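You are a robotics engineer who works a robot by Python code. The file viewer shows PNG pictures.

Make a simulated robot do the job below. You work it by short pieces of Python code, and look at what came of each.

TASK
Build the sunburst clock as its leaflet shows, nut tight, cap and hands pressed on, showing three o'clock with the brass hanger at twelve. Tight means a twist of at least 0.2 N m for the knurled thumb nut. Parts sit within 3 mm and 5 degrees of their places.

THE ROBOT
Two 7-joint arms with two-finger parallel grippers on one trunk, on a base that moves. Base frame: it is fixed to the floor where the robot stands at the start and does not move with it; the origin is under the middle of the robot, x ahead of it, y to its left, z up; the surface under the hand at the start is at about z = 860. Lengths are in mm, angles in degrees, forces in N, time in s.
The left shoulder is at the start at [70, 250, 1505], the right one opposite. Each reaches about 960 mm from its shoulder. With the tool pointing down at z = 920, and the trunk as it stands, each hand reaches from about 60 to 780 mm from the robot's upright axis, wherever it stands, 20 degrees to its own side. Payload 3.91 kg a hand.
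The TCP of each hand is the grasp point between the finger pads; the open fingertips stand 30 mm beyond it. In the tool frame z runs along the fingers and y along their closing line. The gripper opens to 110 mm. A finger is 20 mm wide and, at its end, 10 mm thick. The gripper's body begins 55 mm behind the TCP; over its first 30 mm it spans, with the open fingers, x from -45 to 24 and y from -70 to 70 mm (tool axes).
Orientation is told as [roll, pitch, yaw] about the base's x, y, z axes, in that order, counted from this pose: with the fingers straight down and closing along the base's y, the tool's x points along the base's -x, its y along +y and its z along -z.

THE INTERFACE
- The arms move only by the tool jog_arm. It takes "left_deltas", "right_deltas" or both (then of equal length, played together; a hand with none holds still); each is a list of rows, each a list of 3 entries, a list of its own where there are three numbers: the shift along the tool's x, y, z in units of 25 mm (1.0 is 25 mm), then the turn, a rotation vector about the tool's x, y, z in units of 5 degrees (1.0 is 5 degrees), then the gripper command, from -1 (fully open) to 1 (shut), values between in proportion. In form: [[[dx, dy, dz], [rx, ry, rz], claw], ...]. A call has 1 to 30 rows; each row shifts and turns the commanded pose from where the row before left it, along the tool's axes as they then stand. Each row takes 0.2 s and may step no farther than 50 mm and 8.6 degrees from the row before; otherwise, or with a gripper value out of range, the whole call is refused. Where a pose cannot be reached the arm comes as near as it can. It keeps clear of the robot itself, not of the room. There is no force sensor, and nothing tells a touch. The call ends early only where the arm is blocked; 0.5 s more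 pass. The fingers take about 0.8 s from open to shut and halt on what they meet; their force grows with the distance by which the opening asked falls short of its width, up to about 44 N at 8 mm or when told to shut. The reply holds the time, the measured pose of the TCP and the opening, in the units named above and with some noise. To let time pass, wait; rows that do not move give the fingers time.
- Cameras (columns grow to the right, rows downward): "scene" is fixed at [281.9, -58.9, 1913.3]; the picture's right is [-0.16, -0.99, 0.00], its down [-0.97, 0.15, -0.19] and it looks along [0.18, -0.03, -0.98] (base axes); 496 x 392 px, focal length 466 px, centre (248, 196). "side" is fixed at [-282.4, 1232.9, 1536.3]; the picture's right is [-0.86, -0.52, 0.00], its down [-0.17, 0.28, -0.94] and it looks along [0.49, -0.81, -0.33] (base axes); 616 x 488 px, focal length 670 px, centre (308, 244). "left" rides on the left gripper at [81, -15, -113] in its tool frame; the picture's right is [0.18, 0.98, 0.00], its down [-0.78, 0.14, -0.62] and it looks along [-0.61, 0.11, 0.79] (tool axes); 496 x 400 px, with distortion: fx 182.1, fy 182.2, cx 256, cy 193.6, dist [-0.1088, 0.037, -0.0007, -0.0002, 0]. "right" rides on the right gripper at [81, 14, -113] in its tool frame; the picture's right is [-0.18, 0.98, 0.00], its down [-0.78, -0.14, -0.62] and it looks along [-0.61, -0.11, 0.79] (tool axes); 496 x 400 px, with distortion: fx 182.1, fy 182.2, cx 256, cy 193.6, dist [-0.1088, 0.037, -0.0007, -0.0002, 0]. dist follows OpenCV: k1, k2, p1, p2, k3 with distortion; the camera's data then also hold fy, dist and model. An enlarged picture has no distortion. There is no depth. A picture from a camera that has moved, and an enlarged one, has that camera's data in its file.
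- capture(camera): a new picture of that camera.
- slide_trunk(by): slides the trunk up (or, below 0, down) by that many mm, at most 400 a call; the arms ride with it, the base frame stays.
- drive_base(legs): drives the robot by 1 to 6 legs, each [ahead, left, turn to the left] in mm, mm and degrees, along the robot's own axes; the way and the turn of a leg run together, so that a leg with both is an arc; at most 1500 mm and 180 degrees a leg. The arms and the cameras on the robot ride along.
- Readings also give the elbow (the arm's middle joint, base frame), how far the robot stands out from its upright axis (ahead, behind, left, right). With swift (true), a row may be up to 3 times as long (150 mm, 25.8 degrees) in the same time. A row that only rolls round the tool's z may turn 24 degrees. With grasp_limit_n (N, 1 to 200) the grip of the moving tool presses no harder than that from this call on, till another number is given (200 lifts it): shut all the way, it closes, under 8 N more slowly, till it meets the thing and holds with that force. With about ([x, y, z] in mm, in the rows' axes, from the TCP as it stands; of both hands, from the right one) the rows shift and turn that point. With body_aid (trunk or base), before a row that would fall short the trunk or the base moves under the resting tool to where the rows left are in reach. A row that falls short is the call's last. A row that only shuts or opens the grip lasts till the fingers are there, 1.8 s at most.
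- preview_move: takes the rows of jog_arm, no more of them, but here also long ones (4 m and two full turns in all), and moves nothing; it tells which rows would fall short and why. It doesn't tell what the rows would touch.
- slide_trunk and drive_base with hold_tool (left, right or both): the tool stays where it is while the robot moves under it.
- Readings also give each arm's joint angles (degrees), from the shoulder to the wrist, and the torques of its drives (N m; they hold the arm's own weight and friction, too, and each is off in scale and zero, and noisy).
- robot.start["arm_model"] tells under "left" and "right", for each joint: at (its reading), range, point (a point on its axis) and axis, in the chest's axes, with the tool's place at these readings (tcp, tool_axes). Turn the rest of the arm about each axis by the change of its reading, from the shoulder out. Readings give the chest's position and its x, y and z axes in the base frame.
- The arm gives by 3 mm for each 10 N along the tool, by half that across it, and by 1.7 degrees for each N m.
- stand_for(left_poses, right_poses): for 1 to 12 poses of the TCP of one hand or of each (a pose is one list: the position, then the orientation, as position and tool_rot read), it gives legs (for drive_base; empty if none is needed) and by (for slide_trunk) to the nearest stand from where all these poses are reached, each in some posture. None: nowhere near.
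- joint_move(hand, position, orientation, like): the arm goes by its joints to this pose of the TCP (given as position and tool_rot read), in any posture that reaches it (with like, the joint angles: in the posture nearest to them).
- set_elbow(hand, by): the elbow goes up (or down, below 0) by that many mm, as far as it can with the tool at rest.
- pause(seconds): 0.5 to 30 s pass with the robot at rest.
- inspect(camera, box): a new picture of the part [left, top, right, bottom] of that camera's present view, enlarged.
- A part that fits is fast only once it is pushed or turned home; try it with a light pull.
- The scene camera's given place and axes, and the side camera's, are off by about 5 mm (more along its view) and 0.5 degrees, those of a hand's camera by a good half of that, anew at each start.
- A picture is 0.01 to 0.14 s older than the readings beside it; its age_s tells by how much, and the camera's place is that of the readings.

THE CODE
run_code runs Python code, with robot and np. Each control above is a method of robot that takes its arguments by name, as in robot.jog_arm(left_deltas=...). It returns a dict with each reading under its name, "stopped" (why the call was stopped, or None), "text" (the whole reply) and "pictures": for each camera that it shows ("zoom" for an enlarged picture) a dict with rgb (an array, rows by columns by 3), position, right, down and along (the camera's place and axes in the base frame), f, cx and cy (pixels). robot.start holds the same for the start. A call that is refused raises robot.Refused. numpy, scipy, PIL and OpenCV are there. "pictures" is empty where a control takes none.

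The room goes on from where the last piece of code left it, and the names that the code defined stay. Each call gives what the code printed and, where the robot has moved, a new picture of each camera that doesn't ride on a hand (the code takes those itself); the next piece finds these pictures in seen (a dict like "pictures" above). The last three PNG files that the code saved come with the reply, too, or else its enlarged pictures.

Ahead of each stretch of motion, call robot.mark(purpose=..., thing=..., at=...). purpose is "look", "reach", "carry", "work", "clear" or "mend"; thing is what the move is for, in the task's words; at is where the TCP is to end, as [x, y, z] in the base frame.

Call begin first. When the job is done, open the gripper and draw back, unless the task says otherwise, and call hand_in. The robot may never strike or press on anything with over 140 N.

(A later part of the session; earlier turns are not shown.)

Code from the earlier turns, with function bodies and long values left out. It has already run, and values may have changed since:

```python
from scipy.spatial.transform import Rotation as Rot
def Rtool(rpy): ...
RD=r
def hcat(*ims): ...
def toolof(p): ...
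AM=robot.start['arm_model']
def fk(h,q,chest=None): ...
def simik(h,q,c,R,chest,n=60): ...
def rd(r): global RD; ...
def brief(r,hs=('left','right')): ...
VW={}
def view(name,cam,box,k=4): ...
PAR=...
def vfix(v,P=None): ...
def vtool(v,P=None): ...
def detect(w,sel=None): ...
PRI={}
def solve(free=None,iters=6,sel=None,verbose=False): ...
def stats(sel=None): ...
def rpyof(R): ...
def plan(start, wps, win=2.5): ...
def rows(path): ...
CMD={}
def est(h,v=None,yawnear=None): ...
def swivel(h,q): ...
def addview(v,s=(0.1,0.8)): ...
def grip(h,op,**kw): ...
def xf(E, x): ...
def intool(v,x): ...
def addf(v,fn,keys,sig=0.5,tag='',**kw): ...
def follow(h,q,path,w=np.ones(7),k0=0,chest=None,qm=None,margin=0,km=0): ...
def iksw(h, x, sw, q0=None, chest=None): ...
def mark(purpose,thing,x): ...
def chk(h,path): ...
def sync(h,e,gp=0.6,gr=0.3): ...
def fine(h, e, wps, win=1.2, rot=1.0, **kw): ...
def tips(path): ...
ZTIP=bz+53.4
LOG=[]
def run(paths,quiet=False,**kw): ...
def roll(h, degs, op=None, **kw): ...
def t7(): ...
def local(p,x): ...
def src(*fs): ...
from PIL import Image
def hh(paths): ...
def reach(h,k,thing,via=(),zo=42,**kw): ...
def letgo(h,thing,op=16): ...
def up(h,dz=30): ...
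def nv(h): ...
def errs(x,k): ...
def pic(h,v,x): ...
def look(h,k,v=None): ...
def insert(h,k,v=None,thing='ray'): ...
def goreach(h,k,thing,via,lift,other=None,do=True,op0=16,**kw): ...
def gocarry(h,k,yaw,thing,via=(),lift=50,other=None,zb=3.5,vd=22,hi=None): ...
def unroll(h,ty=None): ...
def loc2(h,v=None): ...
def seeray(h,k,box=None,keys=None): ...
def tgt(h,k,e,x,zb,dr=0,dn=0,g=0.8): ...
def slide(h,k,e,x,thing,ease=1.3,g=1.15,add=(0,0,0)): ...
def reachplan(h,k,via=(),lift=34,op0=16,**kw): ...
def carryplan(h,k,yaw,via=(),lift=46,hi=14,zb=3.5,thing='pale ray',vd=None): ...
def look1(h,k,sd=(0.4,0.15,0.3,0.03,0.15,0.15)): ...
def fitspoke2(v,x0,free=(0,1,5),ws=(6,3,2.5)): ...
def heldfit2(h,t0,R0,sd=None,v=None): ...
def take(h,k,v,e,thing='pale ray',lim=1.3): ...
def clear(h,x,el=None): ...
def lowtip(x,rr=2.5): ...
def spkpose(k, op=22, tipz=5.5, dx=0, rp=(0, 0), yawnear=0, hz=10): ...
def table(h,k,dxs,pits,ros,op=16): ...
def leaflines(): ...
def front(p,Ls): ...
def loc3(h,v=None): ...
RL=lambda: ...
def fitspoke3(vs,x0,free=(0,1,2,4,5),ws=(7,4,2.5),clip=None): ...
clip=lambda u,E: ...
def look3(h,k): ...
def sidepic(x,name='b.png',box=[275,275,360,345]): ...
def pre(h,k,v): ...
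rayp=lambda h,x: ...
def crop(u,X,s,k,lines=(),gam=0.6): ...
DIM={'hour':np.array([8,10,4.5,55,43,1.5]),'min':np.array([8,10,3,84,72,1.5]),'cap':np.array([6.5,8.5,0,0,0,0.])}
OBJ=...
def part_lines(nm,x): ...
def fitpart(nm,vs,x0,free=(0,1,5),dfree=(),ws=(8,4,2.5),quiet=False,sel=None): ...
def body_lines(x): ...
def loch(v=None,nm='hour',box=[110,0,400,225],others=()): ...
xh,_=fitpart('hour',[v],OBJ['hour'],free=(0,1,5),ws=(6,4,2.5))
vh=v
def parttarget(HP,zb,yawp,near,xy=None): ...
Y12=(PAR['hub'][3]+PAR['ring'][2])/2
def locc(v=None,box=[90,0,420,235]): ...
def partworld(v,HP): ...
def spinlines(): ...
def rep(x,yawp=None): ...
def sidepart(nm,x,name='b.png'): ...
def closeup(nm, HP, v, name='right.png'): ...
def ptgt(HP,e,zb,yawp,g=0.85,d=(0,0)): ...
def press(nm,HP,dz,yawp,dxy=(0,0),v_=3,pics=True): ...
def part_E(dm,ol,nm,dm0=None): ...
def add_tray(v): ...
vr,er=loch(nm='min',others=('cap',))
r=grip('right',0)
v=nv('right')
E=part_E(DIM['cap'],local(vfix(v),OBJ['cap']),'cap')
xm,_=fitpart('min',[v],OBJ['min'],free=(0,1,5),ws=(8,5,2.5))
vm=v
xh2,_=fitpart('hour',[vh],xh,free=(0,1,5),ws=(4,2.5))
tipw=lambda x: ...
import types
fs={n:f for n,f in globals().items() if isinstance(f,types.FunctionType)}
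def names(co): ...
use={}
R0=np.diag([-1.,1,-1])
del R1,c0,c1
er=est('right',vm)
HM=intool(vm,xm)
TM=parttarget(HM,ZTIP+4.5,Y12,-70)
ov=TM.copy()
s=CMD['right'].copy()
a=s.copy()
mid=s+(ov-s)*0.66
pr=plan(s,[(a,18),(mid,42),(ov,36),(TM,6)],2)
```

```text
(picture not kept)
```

```python
for u in VW:
    if u.endswith('right') and u[:-5].isdigit() and 24<=int(u[:-5])<=54:
        d_=VW[u]['rd']; print(u,d_['right_position'],d_['right_tool_rot'][2],d_['right_joint angles'],d_['right_elbow'])
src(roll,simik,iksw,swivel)
Image.fromarray(np.zeros((8,8,3),np.uint8)).save('n.png')
```

```text
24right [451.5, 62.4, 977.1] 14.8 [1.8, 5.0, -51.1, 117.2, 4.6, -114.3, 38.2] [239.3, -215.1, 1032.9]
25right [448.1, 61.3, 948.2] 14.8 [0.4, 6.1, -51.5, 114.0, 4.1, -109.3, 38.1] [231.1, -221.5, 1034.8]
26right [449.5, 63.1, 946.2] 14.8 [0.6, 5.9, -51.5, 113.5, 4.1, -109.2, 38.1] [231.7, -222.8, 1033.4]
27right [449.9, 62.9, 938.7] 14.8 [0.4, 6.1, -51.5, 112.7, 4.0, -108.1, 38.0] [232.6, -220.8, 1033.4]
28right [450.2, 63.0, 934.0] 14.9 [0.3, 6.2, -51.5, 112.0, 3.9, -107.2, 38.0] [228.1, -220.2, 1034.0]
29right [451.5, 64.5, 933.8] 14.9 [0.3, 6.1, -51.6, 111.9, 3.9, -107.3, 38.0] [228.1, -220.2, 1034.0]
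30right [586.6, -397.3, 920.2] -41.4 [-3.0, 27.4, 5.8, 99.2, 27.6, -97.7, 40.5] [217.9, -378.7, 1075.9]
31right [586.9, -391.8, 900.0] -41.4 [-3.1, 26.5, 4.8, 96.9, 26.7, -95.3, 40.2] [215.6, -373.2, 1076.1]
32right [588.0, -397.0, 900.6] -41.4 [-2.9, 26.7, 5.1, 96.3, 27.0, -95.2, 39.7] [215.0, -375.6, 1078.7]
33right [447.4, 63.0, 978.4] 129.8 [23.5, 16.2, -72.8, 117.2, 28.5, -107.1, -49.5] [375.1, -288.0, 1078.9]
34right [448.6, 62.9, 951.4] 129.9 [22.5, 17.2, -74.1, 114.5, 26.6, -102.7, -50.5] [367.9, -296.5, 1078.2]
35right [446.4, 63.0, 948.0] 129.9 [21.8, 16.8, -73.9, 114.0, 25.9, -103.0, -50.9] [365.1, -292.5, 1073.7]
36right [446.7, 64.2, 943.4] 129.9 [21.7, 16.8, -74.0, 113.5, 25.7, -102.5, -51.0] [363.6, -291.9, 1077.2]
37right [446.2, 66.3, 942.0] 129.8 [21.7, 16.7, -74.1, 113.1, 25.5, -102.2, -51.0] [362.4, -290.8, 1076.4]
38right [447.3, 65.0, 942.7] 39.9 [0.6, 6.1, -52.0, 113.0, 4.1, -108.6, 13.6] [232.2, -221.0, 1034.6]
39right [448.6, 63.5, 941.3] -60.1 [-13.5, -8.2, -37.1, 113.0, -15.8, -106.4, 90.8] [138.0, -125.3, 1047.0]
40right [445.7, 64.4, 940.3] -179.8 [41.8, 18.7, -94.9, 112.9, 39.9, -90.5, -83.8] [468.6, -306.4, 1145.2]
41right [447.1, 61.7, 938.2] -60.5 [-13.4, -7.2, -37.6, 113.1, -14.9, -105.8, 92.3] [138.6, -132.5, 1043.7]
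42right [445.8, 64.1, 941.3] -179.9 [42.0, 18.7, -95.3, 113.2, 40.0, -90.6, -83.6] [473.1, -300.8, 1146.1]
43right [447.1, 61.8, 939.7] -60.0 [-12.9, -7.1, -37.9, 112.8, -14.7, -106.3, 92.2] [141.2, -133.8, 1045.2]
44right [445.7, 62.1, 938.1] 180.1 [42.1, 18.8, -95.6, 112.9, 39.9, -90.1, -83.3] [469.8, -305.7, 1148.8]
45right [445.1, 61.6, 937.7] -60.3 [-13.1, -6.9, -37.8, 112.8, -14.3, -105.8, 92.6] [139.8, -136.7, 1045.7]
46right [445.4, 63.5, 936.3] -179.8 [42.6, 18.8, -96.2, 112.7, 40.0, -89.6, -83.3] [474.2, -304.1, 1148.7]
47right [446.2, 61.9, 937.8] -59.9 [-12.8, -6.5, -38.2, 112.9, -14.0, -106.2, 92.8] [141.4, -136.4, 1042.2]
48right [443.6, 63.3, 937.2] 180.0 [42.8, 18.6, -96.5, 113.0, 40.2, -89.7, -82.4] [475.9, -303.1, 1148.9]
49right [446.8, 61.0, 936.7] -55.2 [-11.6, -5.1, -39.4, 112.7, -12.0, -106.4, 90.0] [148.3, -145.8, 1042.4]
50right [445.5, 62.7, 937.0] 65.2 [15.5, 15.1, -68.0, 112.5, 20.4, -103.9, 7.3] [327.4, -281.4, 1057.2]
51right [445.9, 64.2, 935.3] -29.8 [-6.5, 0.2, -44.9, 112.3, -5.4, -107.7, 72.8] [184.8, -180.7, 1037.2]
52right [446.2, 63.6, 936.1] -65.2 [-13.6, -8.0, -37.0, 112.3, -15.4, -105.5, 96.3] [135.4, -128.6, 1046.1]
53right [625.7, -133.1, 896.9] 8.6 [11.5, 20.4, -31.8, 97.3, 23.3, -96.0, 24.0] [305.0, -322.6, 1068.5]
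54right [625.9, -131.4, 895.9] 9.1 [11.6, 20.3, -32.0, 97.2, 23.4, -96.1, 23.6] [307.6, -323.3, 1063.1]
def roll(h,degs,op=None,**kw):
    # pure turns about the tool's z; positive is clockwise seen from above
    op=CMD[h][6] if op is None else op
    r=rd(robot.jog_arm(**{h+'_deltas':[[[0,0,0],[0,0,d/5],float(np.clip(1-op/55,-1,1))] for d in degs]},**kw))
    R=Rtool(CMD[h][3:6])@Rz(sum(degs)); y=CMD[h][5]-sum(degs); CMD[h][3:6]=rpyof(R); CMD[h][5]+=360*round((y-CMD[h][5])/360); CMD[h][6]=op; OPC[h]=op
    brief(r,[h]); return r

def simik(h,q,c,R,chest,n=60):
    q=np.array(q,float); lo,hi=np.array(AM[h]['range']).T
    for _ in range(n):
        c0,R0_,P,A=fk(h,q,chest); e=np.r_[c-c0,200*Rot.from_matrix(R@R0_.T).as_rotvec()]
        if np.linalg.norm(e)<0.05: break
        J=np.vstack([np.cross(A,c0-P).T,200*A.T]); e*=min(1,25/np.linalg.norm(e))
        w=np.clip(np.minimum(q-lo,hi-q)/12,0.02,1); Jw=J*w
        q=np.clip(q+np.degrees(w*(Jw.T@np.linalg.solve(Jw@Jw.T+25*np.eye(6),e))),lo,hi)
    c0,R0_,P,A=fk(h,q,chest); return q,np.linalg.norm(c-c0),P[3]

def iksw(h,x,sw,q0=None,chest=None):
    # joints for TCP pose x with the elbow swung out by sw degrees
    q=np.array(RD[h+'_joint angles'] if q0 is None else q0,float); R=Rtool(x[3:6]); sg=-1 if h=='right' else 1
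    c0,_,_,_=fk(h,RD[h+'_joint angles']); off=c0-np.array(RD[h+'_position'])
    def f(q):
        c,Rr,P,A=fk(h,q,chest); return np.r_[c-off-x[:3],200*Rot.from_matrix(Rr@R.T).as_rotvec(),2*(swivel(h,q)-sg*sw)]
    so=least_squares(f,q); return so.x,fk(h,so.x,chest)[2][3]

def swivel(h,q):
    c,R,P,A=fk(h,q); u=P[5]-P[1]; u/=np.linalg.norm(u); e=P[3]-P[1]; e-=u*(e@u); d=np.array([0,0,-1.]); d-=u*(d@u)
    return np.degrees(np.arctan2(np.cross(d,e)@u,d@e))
at 282 s; pictures: n.png
```

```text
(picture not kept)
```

```python
HM0=(HM[0].copy(),HM[1].copy()); HM=(HM[0]+[0.3,0,0],HM[1])
TM=parttarget(HM,ZTIP+5.5,Y12,-70); ov=TM.copy(); ov[2]=986
s=CMD['right'].copy(); pr=plan(s,[(a,18),(mid,42),(ov,36),(TM,6)],2)
mark('carry','minute hand',parttarget(HM,923.5,Y12,-70))
r=run({'right':pr}); brief(r,('right',))
v,e=locc(); x=partworld(v,HM); rep(x,Y12); closeup('min',HM,v); sidepart('min',x)
```

```text
STOPPED stopped in row 1 (right hand): the arm was blocked; the commanded pose is now the measured one
20 rows
t 283.3 stopped stopped in row 1 (right hand): the arm was blocked; the commanded pose is now the measured one chest [147.8, 55.4, 1433.4] out [413.0, 290.0, 630.0, 638.0]
  right [488.4, -406.1, 901.6] [-0.2, -0.2, 30.0] op 14.0 q [-21.1, 49.9, -5.0, 108.1, 44.0, -77.3, -12.6] el [142.5, -501.9, 1186.0] tq [0.95, 11.57, 7.46, 3.55, 0.02, 0.06, 0.04]
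t 283.3 stopped stopped in row 1 (right hand): the arm was blocked; the commanded pose is now the measured one chest [147.8, 55.4, 1433.4] out [413.0, 290.0, 630.0, 638.0]
  right [488.4, -406.1, 901.6] [-0.2, -0.2, 30.0] op 14.0 q [-21.1, 49.9, -5.0, 108.1, 44.0, -77.3, -12.6] el [142.5, -501.9, 1186.0] tq [0.95, 11.57, 7.46, 3.55, 0.02, 0.06, 0.04]
167right e [ 488.41 -405.73  901.54   -0.18   -0.22   30.05] sd [0.15 0.15 0.15 1.5  1.5  1.5 ] e-cmd [  39.44 -468.23  -78.1 ] tq [0.95, 11.57, 7.46, 3.55, 0.02, 0.06, 0.04]   off axis [  39.51 -468.84] bottom z 865.92 tilt [-0.31  0.14] yaw err 106.40
at 283 s; pictures: scene, side, right.png, b.png
```

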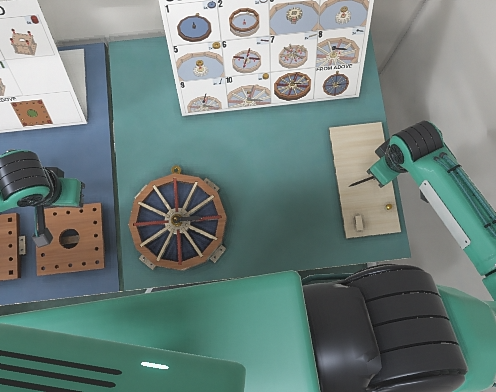

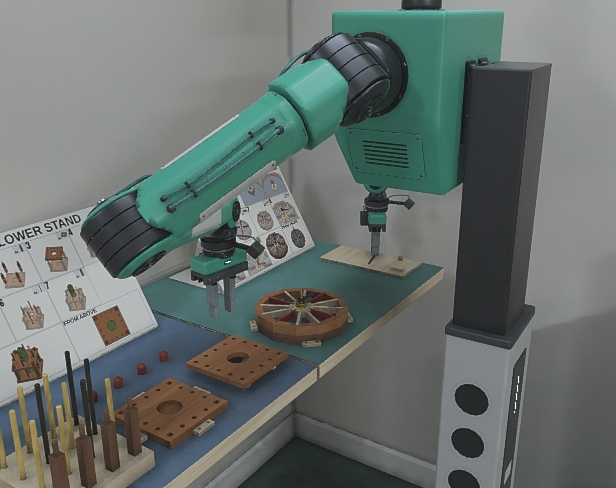

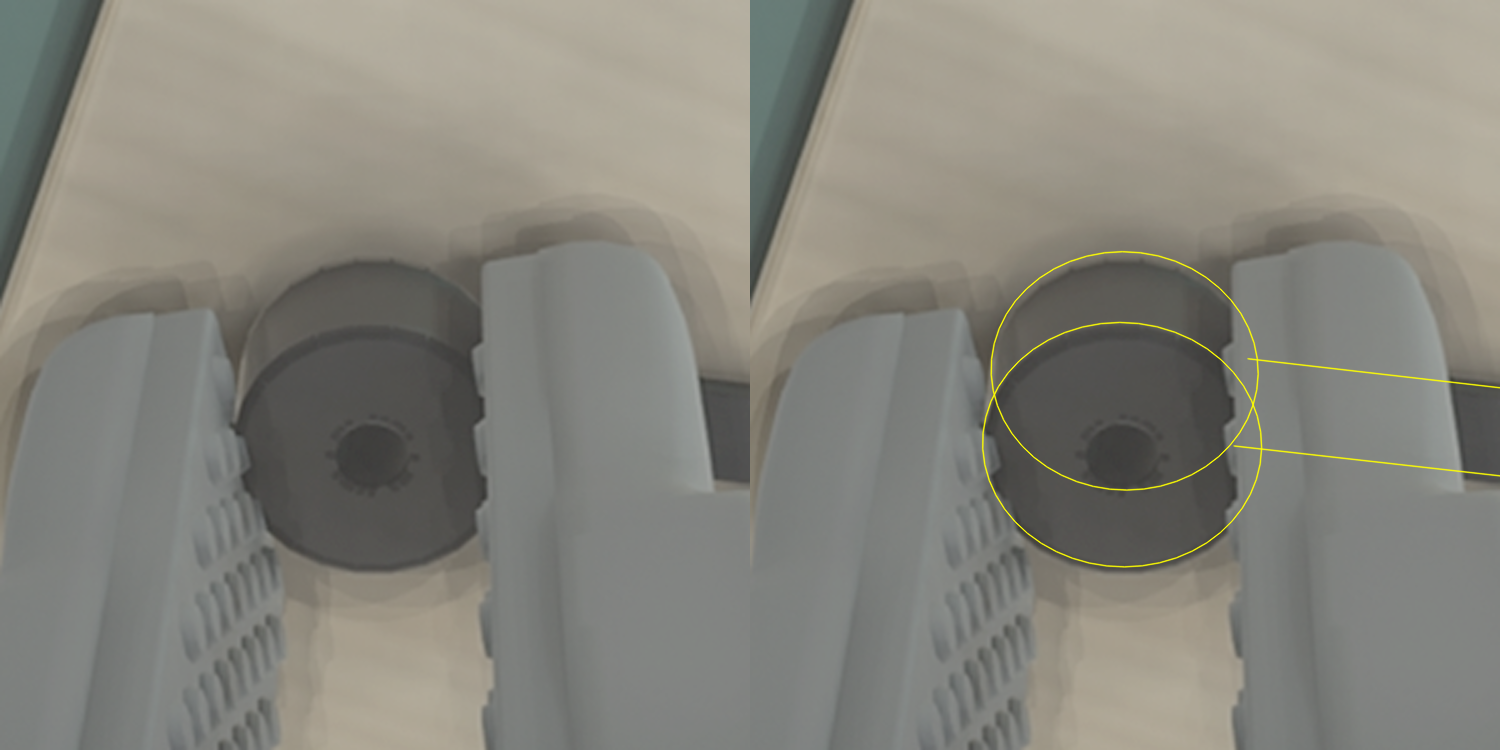

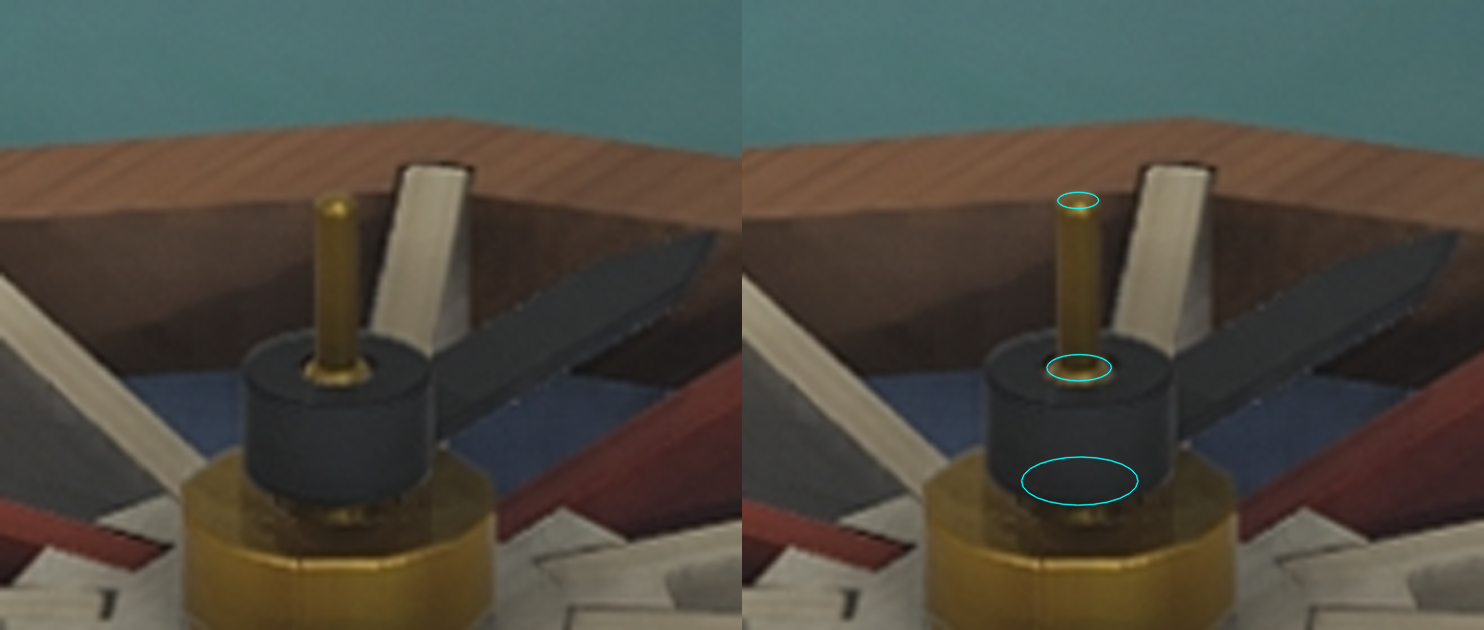

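```python
CMD['right']=np.r_[RD['right_position'],RD['right_tool_rot'],0.]
for i,L in enumerate(LOG):
    h=L['h']
    if len(L['path'])<6: continue
    o=follow(h,L['q0'],L['path'],margin=19,km=0.1)
    sw0=swivel(h,np.array(L['q0'])); sw1=swivel(h,np.array(L['q1']))
    print(i,h[0],'t',L['rd']['time'],'n',len(L['path'])-1,'from',L['path'][0][[0,1,2,5]].round(0),'to',L['path'][-1][[0,1,2,5]].round(0),'sw0 %.0f pred %.0f act %.0f'%(sw0,o[-1,10],sw1),'el y pred %.0f act %.0f'%(o[-1,8],L['rd'][h+'_elbow'][1]))
```

```text
3 r t 64.0 n 16 from [450.  64. 934.  15.] to [ 589. -394.  921.  -41.] sw0 -6 pred -46 act -36 el y pred -425 act -379
6 r t 73.3 n 26 from [ 591. -397.  900.  -41.] to [449.  62. 979. 130.] sw0 -36 pred -46 act -35 el y pred -302 act -288
7 r t 74.8 n 6 from [449.  62. 979. 130.] to [448.  63. 951. 130.] sw0 -35 pred -41 act -36 el y pred -300 act -296
11 r t 136.6 n 16 from [449.  63. 935. -66.] to [ 627. -131.  896.    9.] sw0 20 pred -32 act -31 el y pred -329 act -323
13 l t 139.9 n 5 from [647. 161. 925.  10.] to [647. 161. 895.  10.] sw0 57 pred 57 act 57 el y pred 463 act 464
15 l t 143.8 n 11 from [647. 161. 894.  10.] to [505.  59. 943.  -3.] sw0 57 pred 48 act 47 el y pred 419 act 419
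19 l t 151.7 n 12 from [505.  60. 921.  -4.] to [680. 118. 896.  -1.] sw0 47 pred 57 act 57 el y pred 418 act 421
20 r t 151.7 n 19 from [ 627. -131.  896.    9.] to [452. 119. 942.  87.] sw0 -31 pred -43 act -28 el y pred -249 act -232
24 r t 160.4 n 21 from [452. 119. 921.  87.] to [ 624. -209.  896.   -2.] sw0 -28 pred -54 act -36 el y pred -422 act -357
26 r t 165.8 n 19 from [ 623. -209.  895.   -2.] to [445.   4. 940.  87.] sw0 -36 pred -41 act -33 el y pred -351 act -337
30 r t 173.2 n 19 from [444.   4. 921.  87.] to [ 607. -250.  895.   -1.] sw0 -33 pred -49 act -43 el y pred -419 act -400
31 r t 177.4 n 16 from [ 606. -250.  895.   -1.] to [389.  67. 941.  -3.] sw0 -43 pred -4 act 3 el y pred -242 act -220
35 l t 184.6 n 15 from [680. 118. 895.  -1.] to [500.  88. 941.  26.] sw0 56 pred 44 act 42 el y pred 441 act 438
36 r t 184.6 n 14 from [388.  67. 922.  -3.] to [615. -92. 895.  -2.] sw0 3 pred -29 act -25 el y pred -307 act -290
42 l t 193.9 n 12 from [500.  88. 921.  27.] to [686.  87. 895.  -0.] sw0 42 pred 55 act 54 el y pred 390 act 388
43 r t 193.9 n 15 from [615. -90. 897.  -2.] to [417.  15. 940.  57.] sw0 -25 pred -32 act -23 el y pred -337 act -318
47 l t 202.4 n 17 from [686.  87. 894.  -0.] to [478. 107. 940.  57.] sw0 54 pred 38 act 35 el y pred 450 act 444
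48 r t 202.4 n 20 from [416.  16. 921.  57.] to [ 720. -432.  912.  -22.] sw0 -23 pred -51 act -46 el y pred -434 act -419
54 l t 213.9 n 16 from [477. 108. 920.  57.] to [717.  59. 897.   2.] sw0 35 pred 59 act 57 el y pred 388 act 381
55 r t 213.9 n 23 from [ 735. -430.  897.  -22.] to [366.  22. 943.  27.] sw0 -44 pred 46 act 45 el y pred -229 act -232
59 l t 221.8 n 16 from [717.  59. 896.   2.] to [414. 133. 942. -64.] sw0 57 pred 67 act 67 el y pred 547 act 546
60 r t 221.8 n 17 from [365.  21. 930.  27.] to [ 555. -349.  905.   -5.] sw0 45 pred -31 act -28 el y pred -347 act -328
64 l t 230.0 n 19 from [413. 132. 921. -63.] to [825.  67. 898.  -4.] sw0 66 pred 61 act 62 el y pred 322 act 326
65 l t 234.5 n 18 from [824.  67. 896.  -4.] to [396.  98. 942. -33.] sw0 62 pred 56 act 55 el y pred 468 act 465
69 l t 241.0 n 14 from [395. 100. 921. -33.] to [637.  45. 896. -12.] sw0 55 pred 61 act 61 el y pred 382 act 380
70 l t 244.2 n 11 from [637.  45. 896. -12.] to [498.  31. 943. -33.] sw0 61 pred 59 act 59 el y pred 402 act 402
74 l t 250.6 n 12 from [497.  31. 923. -34.] to [643. -23. 895.   0.] sw0 59 pred 54 act 54 el y pred 312 act 312
75 l t 254.7 n 16 from [643. -24. 895.   0.] to [475.  10. 941. -64.] sw0 54 pred 64 act 64 el y pred 379 act 380
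81 l t 264.2 n 13 from [474.  10. 921. -63.] to [510. 270. 985. -10.] sw0 64 pred 80 act 80 el y pred 614 act 613
83 r t 269.9 n 17 from [ 555. -350.  902.   -5.] to [448.  63. 978.   9.] sw0 -28 pred 8 act 13 el y pred -161 act -144
84 r t 271.2 n 5 from [448.  63. 978.   9.] to [448.  64. 963.   9.] sw0 13 pred 16 act 14 el y pred -134 act -146
89 r t 280.6 n 19 from [448.  63. 950.   9.] to [ 489. -407.  904.   30.] sw0 14 pred -54 act -54 el y pred -425 act -429
91 r t 283.3 n 20 from [ 489. -408.  901.   30.] to [449.  63. 980. -76.] sw0 -54 pred 31 act -73 el y pred -63 act -502
at 283 s; pictures: none, as the robot has not moved
```

```python
q=np.array(RD['right_joint angles']); c_,R_,P_,A_=fk('right',q); Sh=P_[1]; l1=np.linalg.norm(P_[3]-P_[1]); l2=np.linalg.norm(P_[5]-P_[3]); wr=P_[5]-c_
print('shoulder',Sh,'l1',l1,'l2',l2,'wrist off',wr,'elbow model',P_[3],'read',RD['right_elbow'])
def elcirc(tcp,sw):
    W=np.array(tcp[:3])+wr; u=W-Sh; D=np.linalg.norm(u); u/=D; aa=(l1**2-l2**2+D*D)/(2*D); rr=np.sqrt(l1**2-aa**2)
    d=np.array([0,0,-1.]); d-=u*(d@u); d/=np.linalg.norm(d); n_=np.cross(u,d); sw=np.radians(np.atleast_1d(sw))
    return Sh+aa*u+rr*(np.cos(sw)[:,None]*d+np.sin(sw)[:,None]*n_)
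for tcp in [(488,-406,901),(488,-406,940),(480,-300,960),(470,-200,975),(462,-100,986),(455,-20,986),(449,63,986)]:
    E=elcirc(tcp,np.arange(-150,60,2)); print(tcp,'extreme y %.0f'%E[:,1].min(),'y at sw -73,-60,-45,-30,-15,0,15',elcirc(tcp,[-73,-60,-45,-30,-15,0,15])[:,1].round(0),'z',elcirc(tcp,[-73,-60,-45,-30,-15,0,15])[:,2].round(0))
s=CMD['right'].copy(); a=s.copy(); a[2]+=40
pr=plan(s,[(a,18),(mid,42),(ov,36),(TM,6)],2)
o=follow('right',q,pr,margin=19,km=0.1); print(np.c_[pr[1:,[1,2,5]],o[:,8],o[:,10],o[:,:7]].round(0))
```

```text
shoulder [ 212.58 -193.8  1434.1 ] l1 400.51080428611846 l2 370.4795012686946 wrist off [ -1.57  -0.05 190.  ] elbow model [ 138.3  -498.88 1185.47] read [142.5, -501.9, 1186.0]
(488, -406, 901) extreme y -579 y at sw -73,-60,-45,-30,-15,0,15 [-498. -450. -386. -317. -247. -182. -125.] z [1184. 1140. 1096. 1062. 1041. 1034. 1041.]
(488, -406, 940) extreme y -585 y at sw -73,-60,-45,-30,-15,0,15 [-508. -460. -396. -325. -254. -187. -128.] z [1198. 1150. 1102. 1065. 1042. 1034. 1042.]
(480, -300, 960) extreme y -571 y at sw -73,-60,-45,-30,-15,0,15 [-520. -475. -409. -332. -250. -169.  -93.] z [1204. 1156. 1107. 1070. 1047. 1039. 1047.]
(470, -200, 975) extreme y -534 y at sw -73,-60,-45,-30,-15,0,15 [-518. -486. -431. -361. -279. -191. -105.] z [1209. 1161. 1113. 1076. 1053. 1045. 1053.]
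(462, -100, 986) extreme y -465 y at sw -73,-60,-45,-30,-15,0,15 [-465. -454. -421. -369. -301. -222. -138.] z [1213. 1162. 1112. 1074. 1050. 1042. 1050.]
(455, -20, 986) extreme y -390 y at sw -73,-60,-45,-30,-15,0,15 [-387. -390. -373. -338. -286. -221. -147.] z [1213. 1161. 1109. 1070. 1045. 1036. 1045.]
(449, 63, 986) extreme y -306 y at sw -73,-60,-45,-30,-15,0,15 [-296. -305. -300. -278. -240. -189. -129.] z [1214. 1161. 1108. 1068. 1042. 1034. 1042.]
[[-406.  906.   30. -500.  -73.  -21.   50.   -5.  109.   44.  -78.  -12.]
 [-406.  918.   30. -505.  -74.  -22.   51.   -4.  110.   45.  -79.  -12.]
 [-402.  934.   29. -508.  -73.  -22.   52.   -2.  113.   46.  -81.  -10.]
 [-383.  944.   25. -501.  -70.  -22.   50.   -2.  116.   44.  -84.   -4.]
 [-352.  949.   18. -484.  -64.  -20.   47.   -4.  119.   41.  -88.    5.]
 [-320.  954.   10. -463.  -58.  -19.   42.   -6.  121.   37.  -92.   14.]
 [-288.  958.    3. -439.  -51.  -17.   38.   -8.  124.   33.  -96.   23.]
 [-256.  963.   -4. -413.  -44.  -16.   34.  -10.  126.   29. -100.   31.]
 [-224.  968.  -11. -387.  -37.  -14.   30.  -13.  127.   25. -104.   40.]
 [-192.  972.  -19. -361.  -30.  -13.   25.  -17.  128.   21. -107.   48.]
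 [-160.  977.  -26. -332.  -23.  -12.   21.  -20.  129.   16. -109.   56.]
 [-128.  981.  -33. -302.  -16.  -11.   17.  -23.  129.   12. -112.   64.]
 [ -95.  985.  -41. -271.   -9.  -10.   12.  -26.  129.    7. -114.   72.]
 [ -63.  986.  -48. -237.   -2.  -10.    8.  -29.  127.    2. -115.   79.]
 [ -31.  986.  -55. -202.    4.  -10.    3.  -31.  126.   -3. -115.   85.]
 [   1.  986.  -63. -166.   11.  -11.   -2.  -33.  123.   -9. -115.   91.]
 [  33.  986.  -70. -130.   17.  -12.   -8.  -35.  121.  -14. -114.   97.]
 [  56.  984.  -75. -108.   20.  -13.  -11.  -36.  118.  -18. -113.  102.]
 [  63.  981.  -76. -103.   21.  -13.  -11.  -36.  117.  -18. -112.  104.]
 [  63.  980.  -76. -104.   21.  -13.  -11.  -36.  117.  -18. -112.  104.]]
at 283 s; pictures: none, as the robot has not moved
```

```python
mark('mend','right elbow away from the wall',CMD['right'])
r=rd(robot.set_elbow(hand='right',by=-45)); brief(r,('right',)); print(r['text'][-300:])
CMD['right']=np.r_[RD['right_position'],RD['right_tool_rot'],0.]
v,e=loch(nm='min',others=('cap',))
print('swivel',swivel('right',np.array(RD['right_joint angles'])))
```

```text
t 284.3 stopped None chest [146.9, 54.9, 1433.8] out [413.0, 290.0, 629.0, 596.0]
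  right [488.8, -406.4, 901.6] [-0.2, -0.2, 30.0] op 14.0 q [-21.4, 41.7, 1.9, 108.2, 39.3, -83.4, -19.3] el [122.8, -460.6, 1147.4] tq [0.51, 11.08, 7.22, 3.97, -0.03, 0.07, 0.04]
.97, -0.03, 0.07, 0.04]
right_elbow: [122.8, -460.6, 1147.4]
trunk travel left (down, up): [-869.0, 71.0]
robot x, y, heading: [142.5, 59.2, 0.2]
stands out: [413.0, 290.0, 629.0, 596.0]
chest position: [146.9, 54.9, 1433.8]
chest axes: [[1.0, 0.0, -0.002], [0.0, 1.0, 0.0002], [0.002, -0.0002, 1.0]]
170right e [ 489.75 -404.54  898.62   -0.34    0.1    30.35    0.  ] sd [0.06 0.08 0.03 0.04 0.04 0.07] e-cmd [ 0.95  1.86 -2.98 -0.14  0.3   0.35]
170right [('tray', 1, 0.03), ('min', 40, 0.39), ('cap', 41, 0.6)]
 in tool [ 2.2  -1.73 32.6 ] tips over tray 0.5875769712019974
swivel -62.59884629002883
at 284 s; pictures: scene, side, right.png
```

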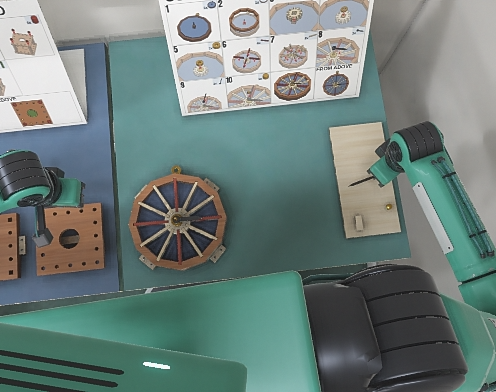

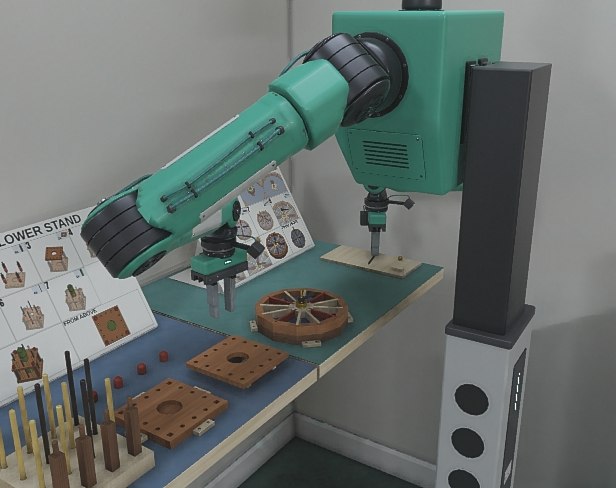

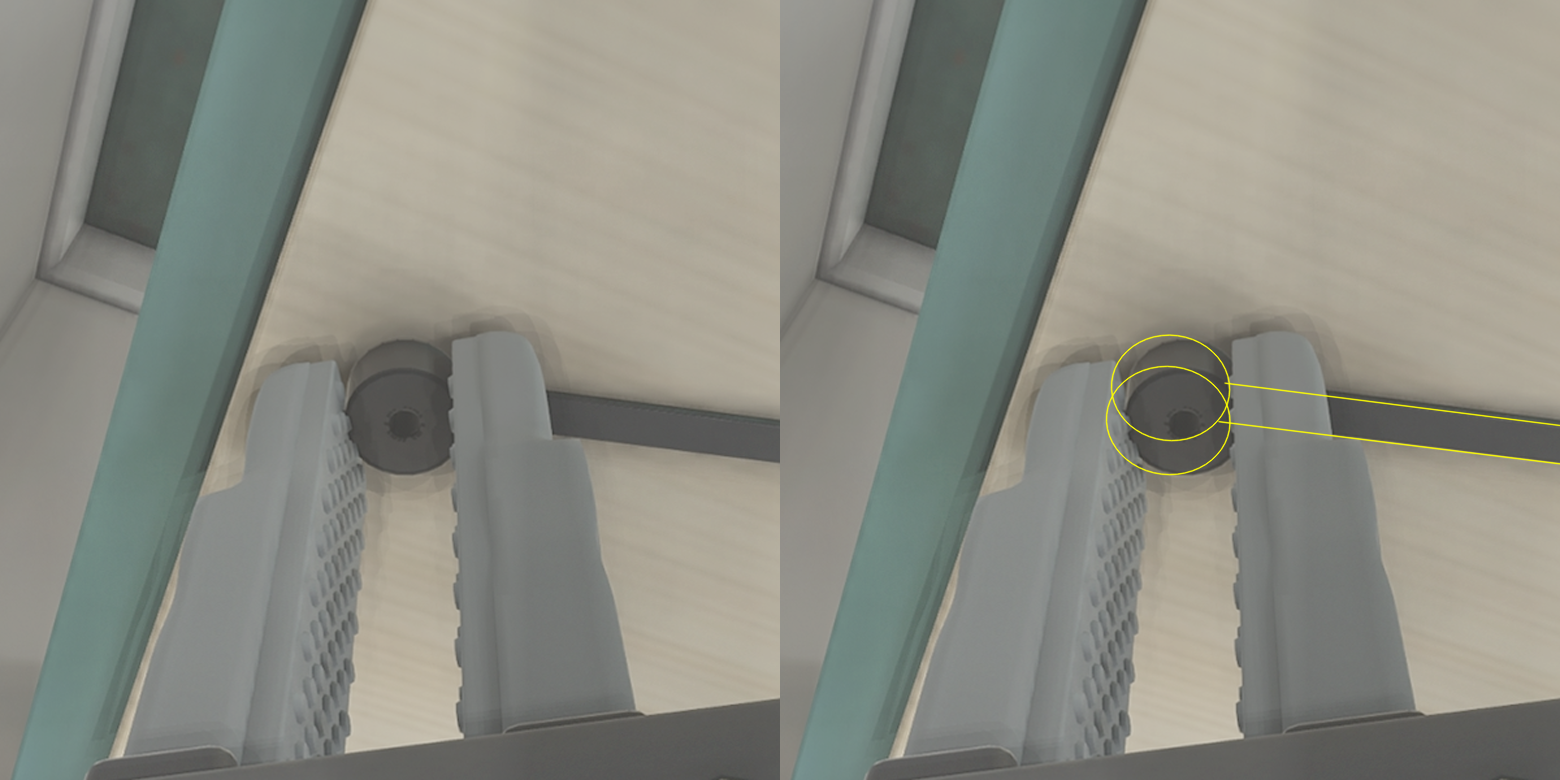

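```python
s=CMD['right'].copy(); a=s.copy(); a[2]+=28; a[1]+=3
mid=np.array([460,-70,986,0,0,-12,0.]); 
pr=plan(s,[(a,16),(mid,42)],2)
o=chk('right',pr); print(o[:,10].round(0))
pv_=robot.preview_move(right_deltas=rows(pr)); print(pv_['text'][:600])
ok=o[:,8].min()>-475 and o[:,8].max()<-230
print(ok)
if ok:
    mark('carry','minute hand',parttarget(HM,923.5,Y12,-70))
    r=run({'right':pr}); print('swivel',swivel('right',np.array(RD['right_joint angles'])))
    v=nv('right'); view(v,'right',[205,125,290,200],6); x=partworld(v,HM)
    Image.fromarray(hcat(crop(v,x[:3],150,2.5),crop(v,x[:3],150,2.5,part_lines('min',x)))).save('right.png')
```

```text
right elbow y [-462. -465. -461. -445. -422. -397. -371. -344. -314. -281. -256. -248.] 
  end q [ -10.    9.  -29.  128.    3. -115.   43.] swivel -4.0 q min [ -22.    9.  -29.  109.    3. -115.  -19.] max [-10.  42.   3. 129.  40. -84.  43.]
  clear {'fing': 158, 'body': 111, 'hull': 137, 'flange': 135, 'cam': 110, 'wrist': 105, 'arm': 41} lowest tip 869.6
[-63. -62. -61. -56. -49. -42. -34. -26. -18. -11.  -6.  -4.]
every row is in reach
True
12 rows
t 287.6 stopped None chest [147.9, 57.9, 1432.4] out [413.0, 290.0, 631.0, 355.0]
  right [460.2, -68.9, 988.1] [0.3, -0.2, -11.9] op 14.0 q [-11.9, 5.8, -26.3, 128.3, -0.1, -114.6, 38.9] el [149.7, -230.4, 1037.5] tq [1.05, -3.68, 0.4, 5.34, 0.09, 0.11, 0.0]
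swivel 0.06671971036792017
at 288 s; pictures: scene, side, right.png
```

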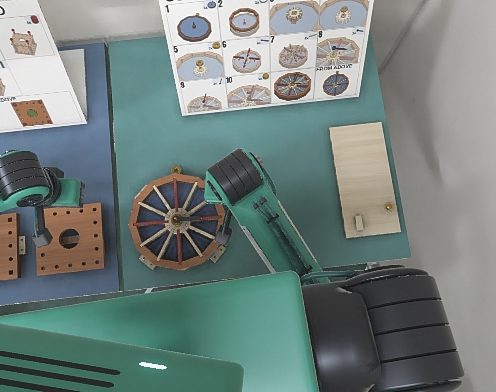

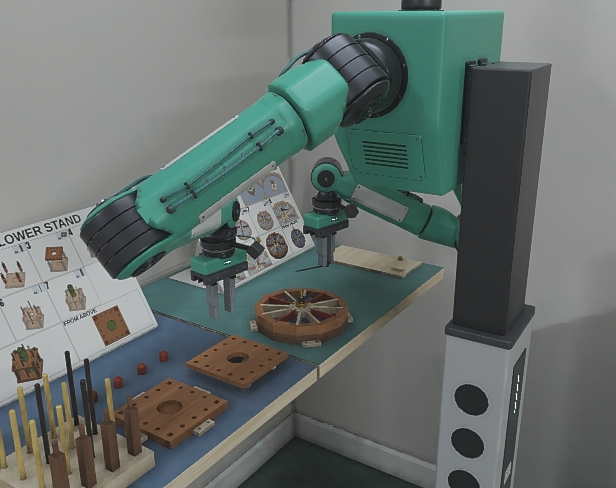

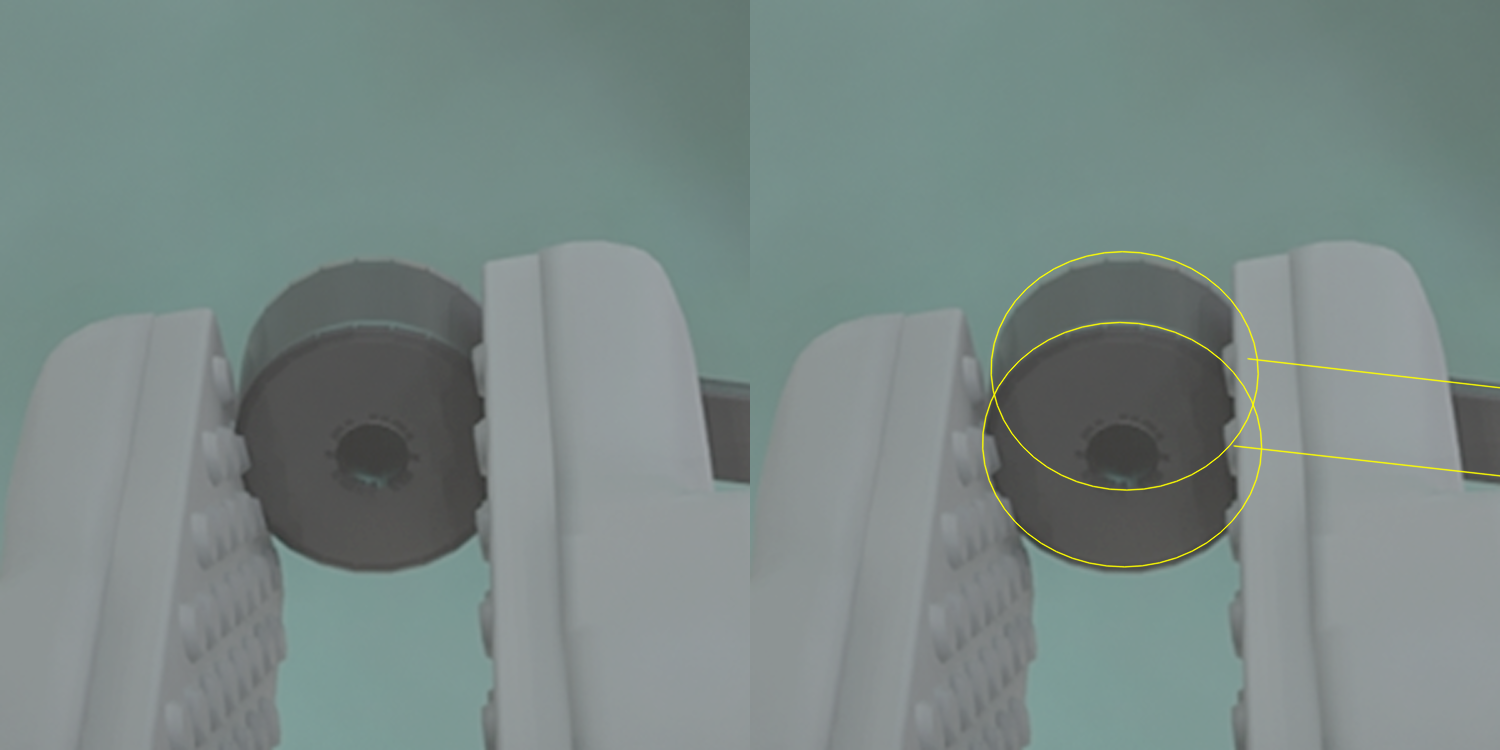

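```python
def qswivel(h,q,dsw):
    q=np.array(q,float); c0,R0_,_,_=fk(h,q); sw=swivel(h,q)+dsw
    for it in range(400):
        c,Rr,P,A=fk(h,q); e_=np.r_[c0-c,200*Rot.from_matrix(R0_@Rr.T).as_rotvec()]; J=np.vstack([np.cross(A,c-P).T,200*A.T]); n_=np.linalg.svd(J)[2][-1]
        g=(swivel(h,q+0.1*n_)-swivel(h,q))/0.1; q=q+np.degrees(np.linalg.pinv(J)@e_)+n_*np.clip((sw-swivel(h,q))/g,-1,1)
    return q
s=CMD['right'].copy(); pr=plan(s,[(ov,30),(TM,6)],2)
for dsw in(-35,-45,-55):
    q2=qswivel('right',RD['right_joint angles'],dsw); o=follow('right',q2,pr,margin=19,km=0.1); print(dsw,'el',fk('right',q2)[2][3].round(0),'end el',o[-1,7:11].round(0),'q',o[-1,:7].round(0))
print(AM['right']['range']); hh({'right':pr})
```

```text
-35 el [ 273. -377. 1083.] end el [ 276. -237. 1040.  -14.] q [   7.    9.  -57.  118.   12. -114.  138.]
-45 el [ 316. -405. 1111.] end el [ 334. -270. 1060.  -27.] q [  17.   14.  -66.  118.   22. -110.  149.]
-55 el [ 361. -425. 1143.] end el [ 371. -286. 1078.  -35.] q [  23.   16.  -72.  118.   28. -107.  156.]
[[-66.0, 170.0], [-23.0, 147.0], [-147.0, 147.0], [2.0, 144.0], [-164.0, 164.0], [-115.0, 115.0], [-172.0, 172.0]]
hand to hand [190 180 165 151 136 114  91  70  50  37  32  32]
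at 288 s; pictures: none, as the robot has not moved
```

```python
r=rd(robot.set_elbow(hand='right',by=55)); brief(r,('right',))
CMD['right'][:6]=0.5*(CMD['right'][:6]+np.r_[RD['right_position'],RD['right_tool_rot']])
s=CMD['right'].copy(); pr=plan(s,[(ov,30),(TM,6)],2); o=chk('right',pr)
assert o[:,8].min()>-440 and r['stopped'] is None
r=run({'right':pr}); assert r['stopped'] is None
v,e=locc(); x=partworld(v,HM); rep(x,Y12); closeup('min',HM,v); sidepart('min',x)
```

```text
t 289.1 stopped None chest [150.8, 56.0, 1432.9] out [414.0, 290.0, 630.0, 531.0]
  right [459.8, -71.2, 987.6] [0.2, -0.2, -12.0] op 14.0 q [10.9, 32.0, -54.2, 128.4, 28.2, -105.6, 76.5] el [291.8, -394.3, 1093.1] tq [4.66, 1.22, 4.59, 5.22, 0.07, 0.14, 0.0]
right elbow y [-390. -379. -362. -346. -329. -312. -295. -278. -261. -251. -251. -255.] 
  end q [  11.   11.  -61.  118.   17. -112.  143.] swivel -19.0 q min [  10.   11.  -61.  118.   15. -114.   79.] max [  12.   32.  -55.  128.   29. -106.  143.]
  clear {'fing': 240, 'body': 244, 'hull': 244, 'flange': 274, 'cam': 313, 'wrist': 286, 'arm': 123} lowest tip 947.6
12 rows
t 291.8 stopped None chest [147.1, 55.8, 1432.4] out [413.0, 290.0, 631.0, 356.0]
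  right [450.9, 62.9, 980.3] [0.1, 0.3, -76.6] op 13.9 q [2.8, 5.8, -52.1, 117.6, 6.5, -114.2, 131.4] el [250.4, -218.2, 1036.3] tq [3.72, -8.07, 0.92, 5.23, -0.05, 0.11, 0.05]
172right e [451.64  64.18 979.93   0.15   0.27 -76.54] sd [0.06 0.04 0.05 0.09 0.1  0.04] e-cmd [2.67 1.68 0.29] tq [3.72, -8.07, 0.92, 5.23, -0.05, 0.11, 0.05] 172right [('ringo', 76, 0.12), ('hub', 24, 0.18)]
  off axis [2.65 1.87] bottom z 944.31 tilt [ 0.02 -0.3 ] yaw err -0.18
at 292 s; pictures: scene, side, right.png, b.png
```

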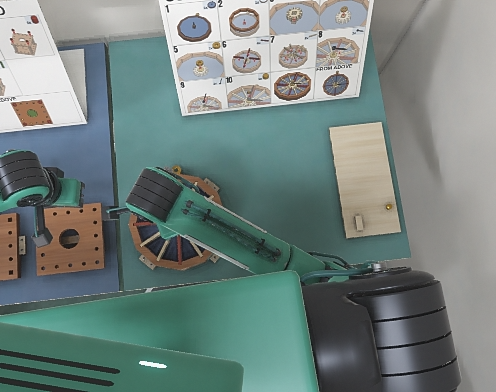

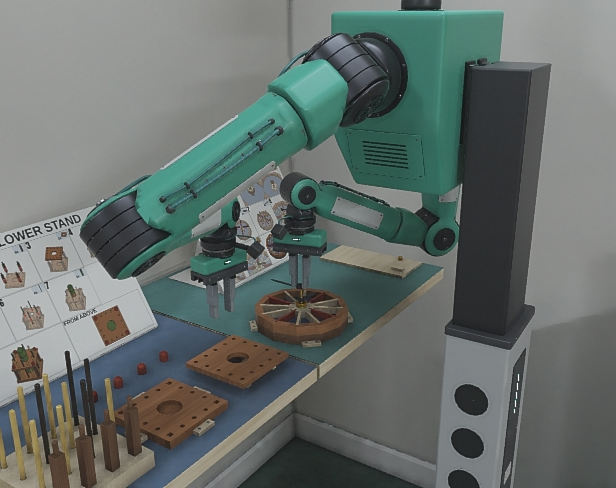

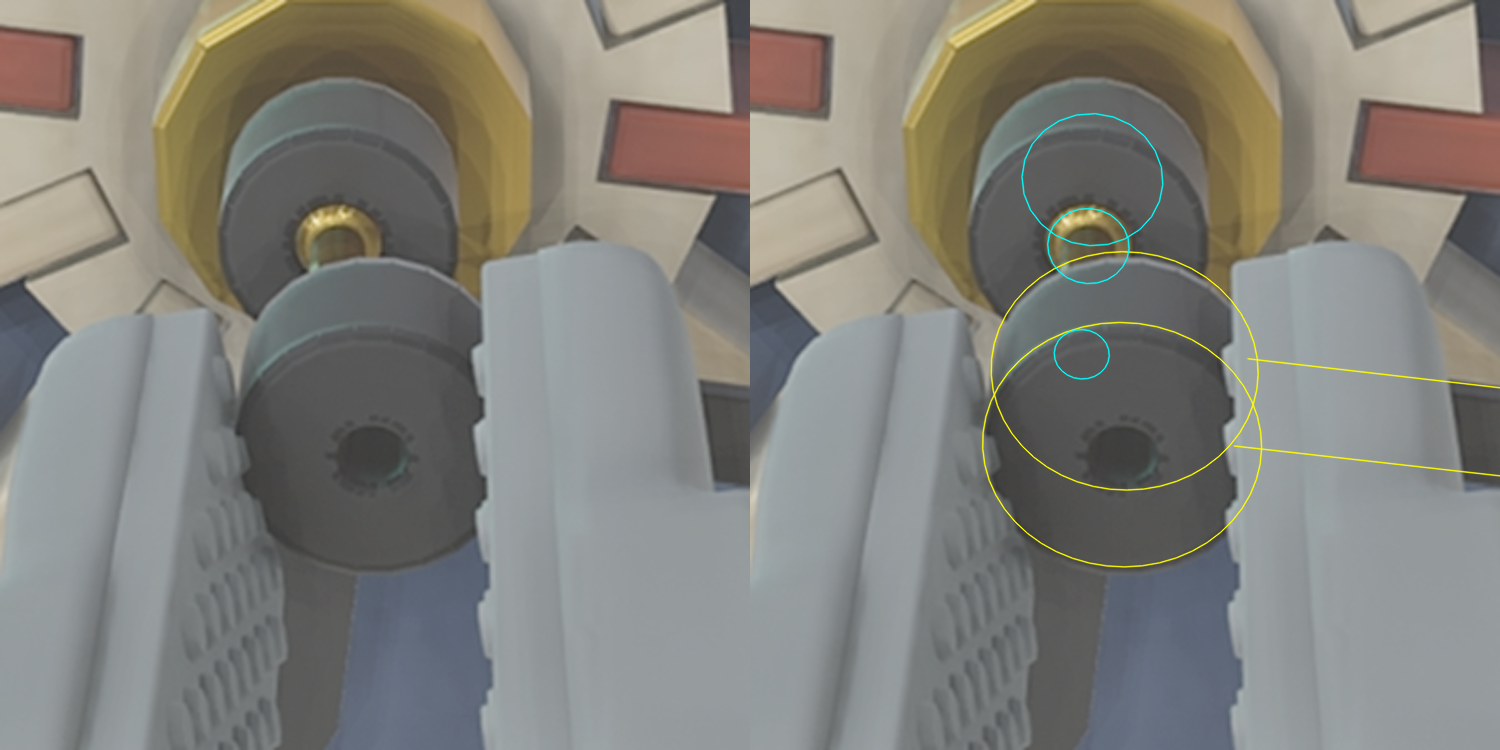

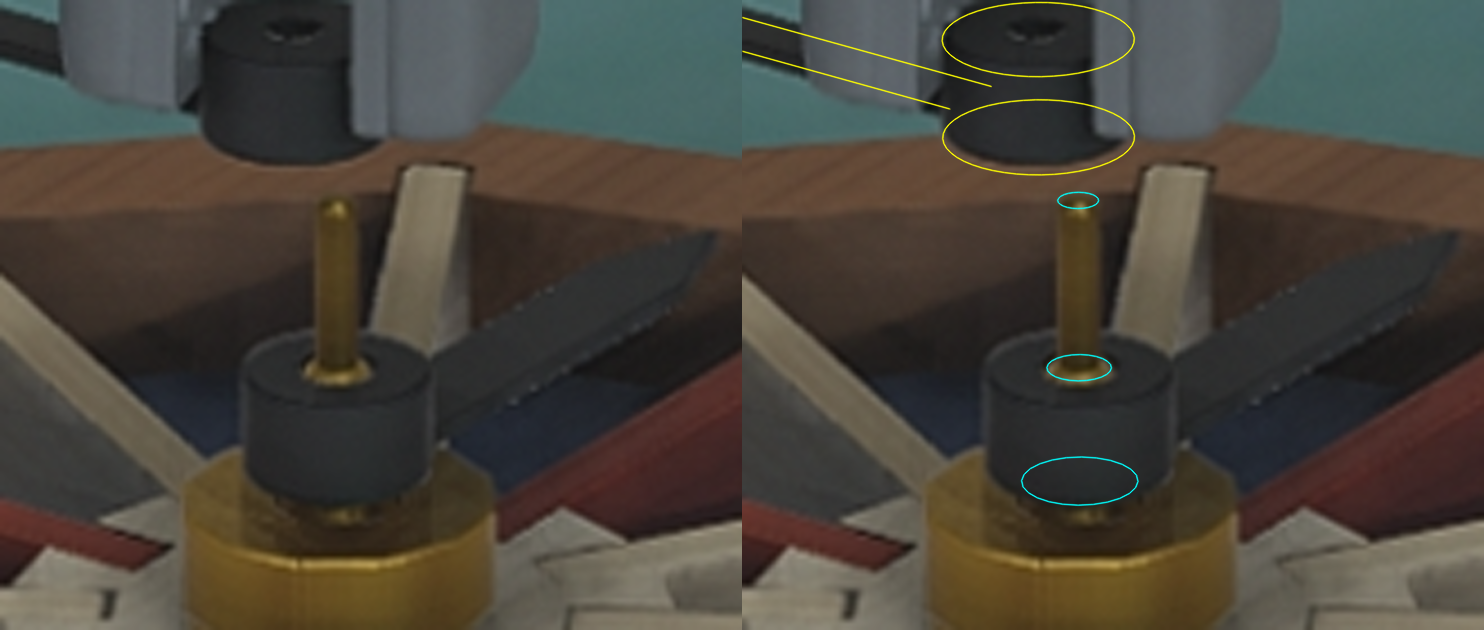

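```python
r=fine('right',e,[(ptgt(HM,e,ZTIP+1.5,Y12),3)],win=1.2); assert r['stopped'] is None
v,e=locc(); x=partworld(v,HM); rep(x,Y12); closeup('min',HM,v); sidepart('min',x)
```

```text
3 rows
t 292.6 stopped None chest [147.1, 56.0, 1432.4] out [413.0, 290.0, 631.0, 357.0]
  right [449.6, 60.7, 975.8] [-0.2, -0.1, -76.5] op 13.9 q [2.7, 5.9, -52.2, 117.1, 6.2, -114.0, 131.2] el [246.8, -222.0, 1032.7] tq [3.37, -6.86, 0.94, 5.17, -0.05, 0.16, 0.11]
175right e [451.3   62.55 975.9   -0.12  -0.23 -76.51] sd [0.06 0.04 0.05 0.09 0.09 0.04] e-cmd [4.6  1.48 0.54] tq [3.37, -6.86, 0.94, 5.17, -0.05, 0.16, 0.11] 175right [('ringo', 75, 0.12), ('hub', 24, 0.26)]
  off axis [ 2.23 -0.11] bottom z 940.27 tilt [0.17 0.26] yaw err -0.15
at 293 s; pictures: scene, side, right.png, b.png
```

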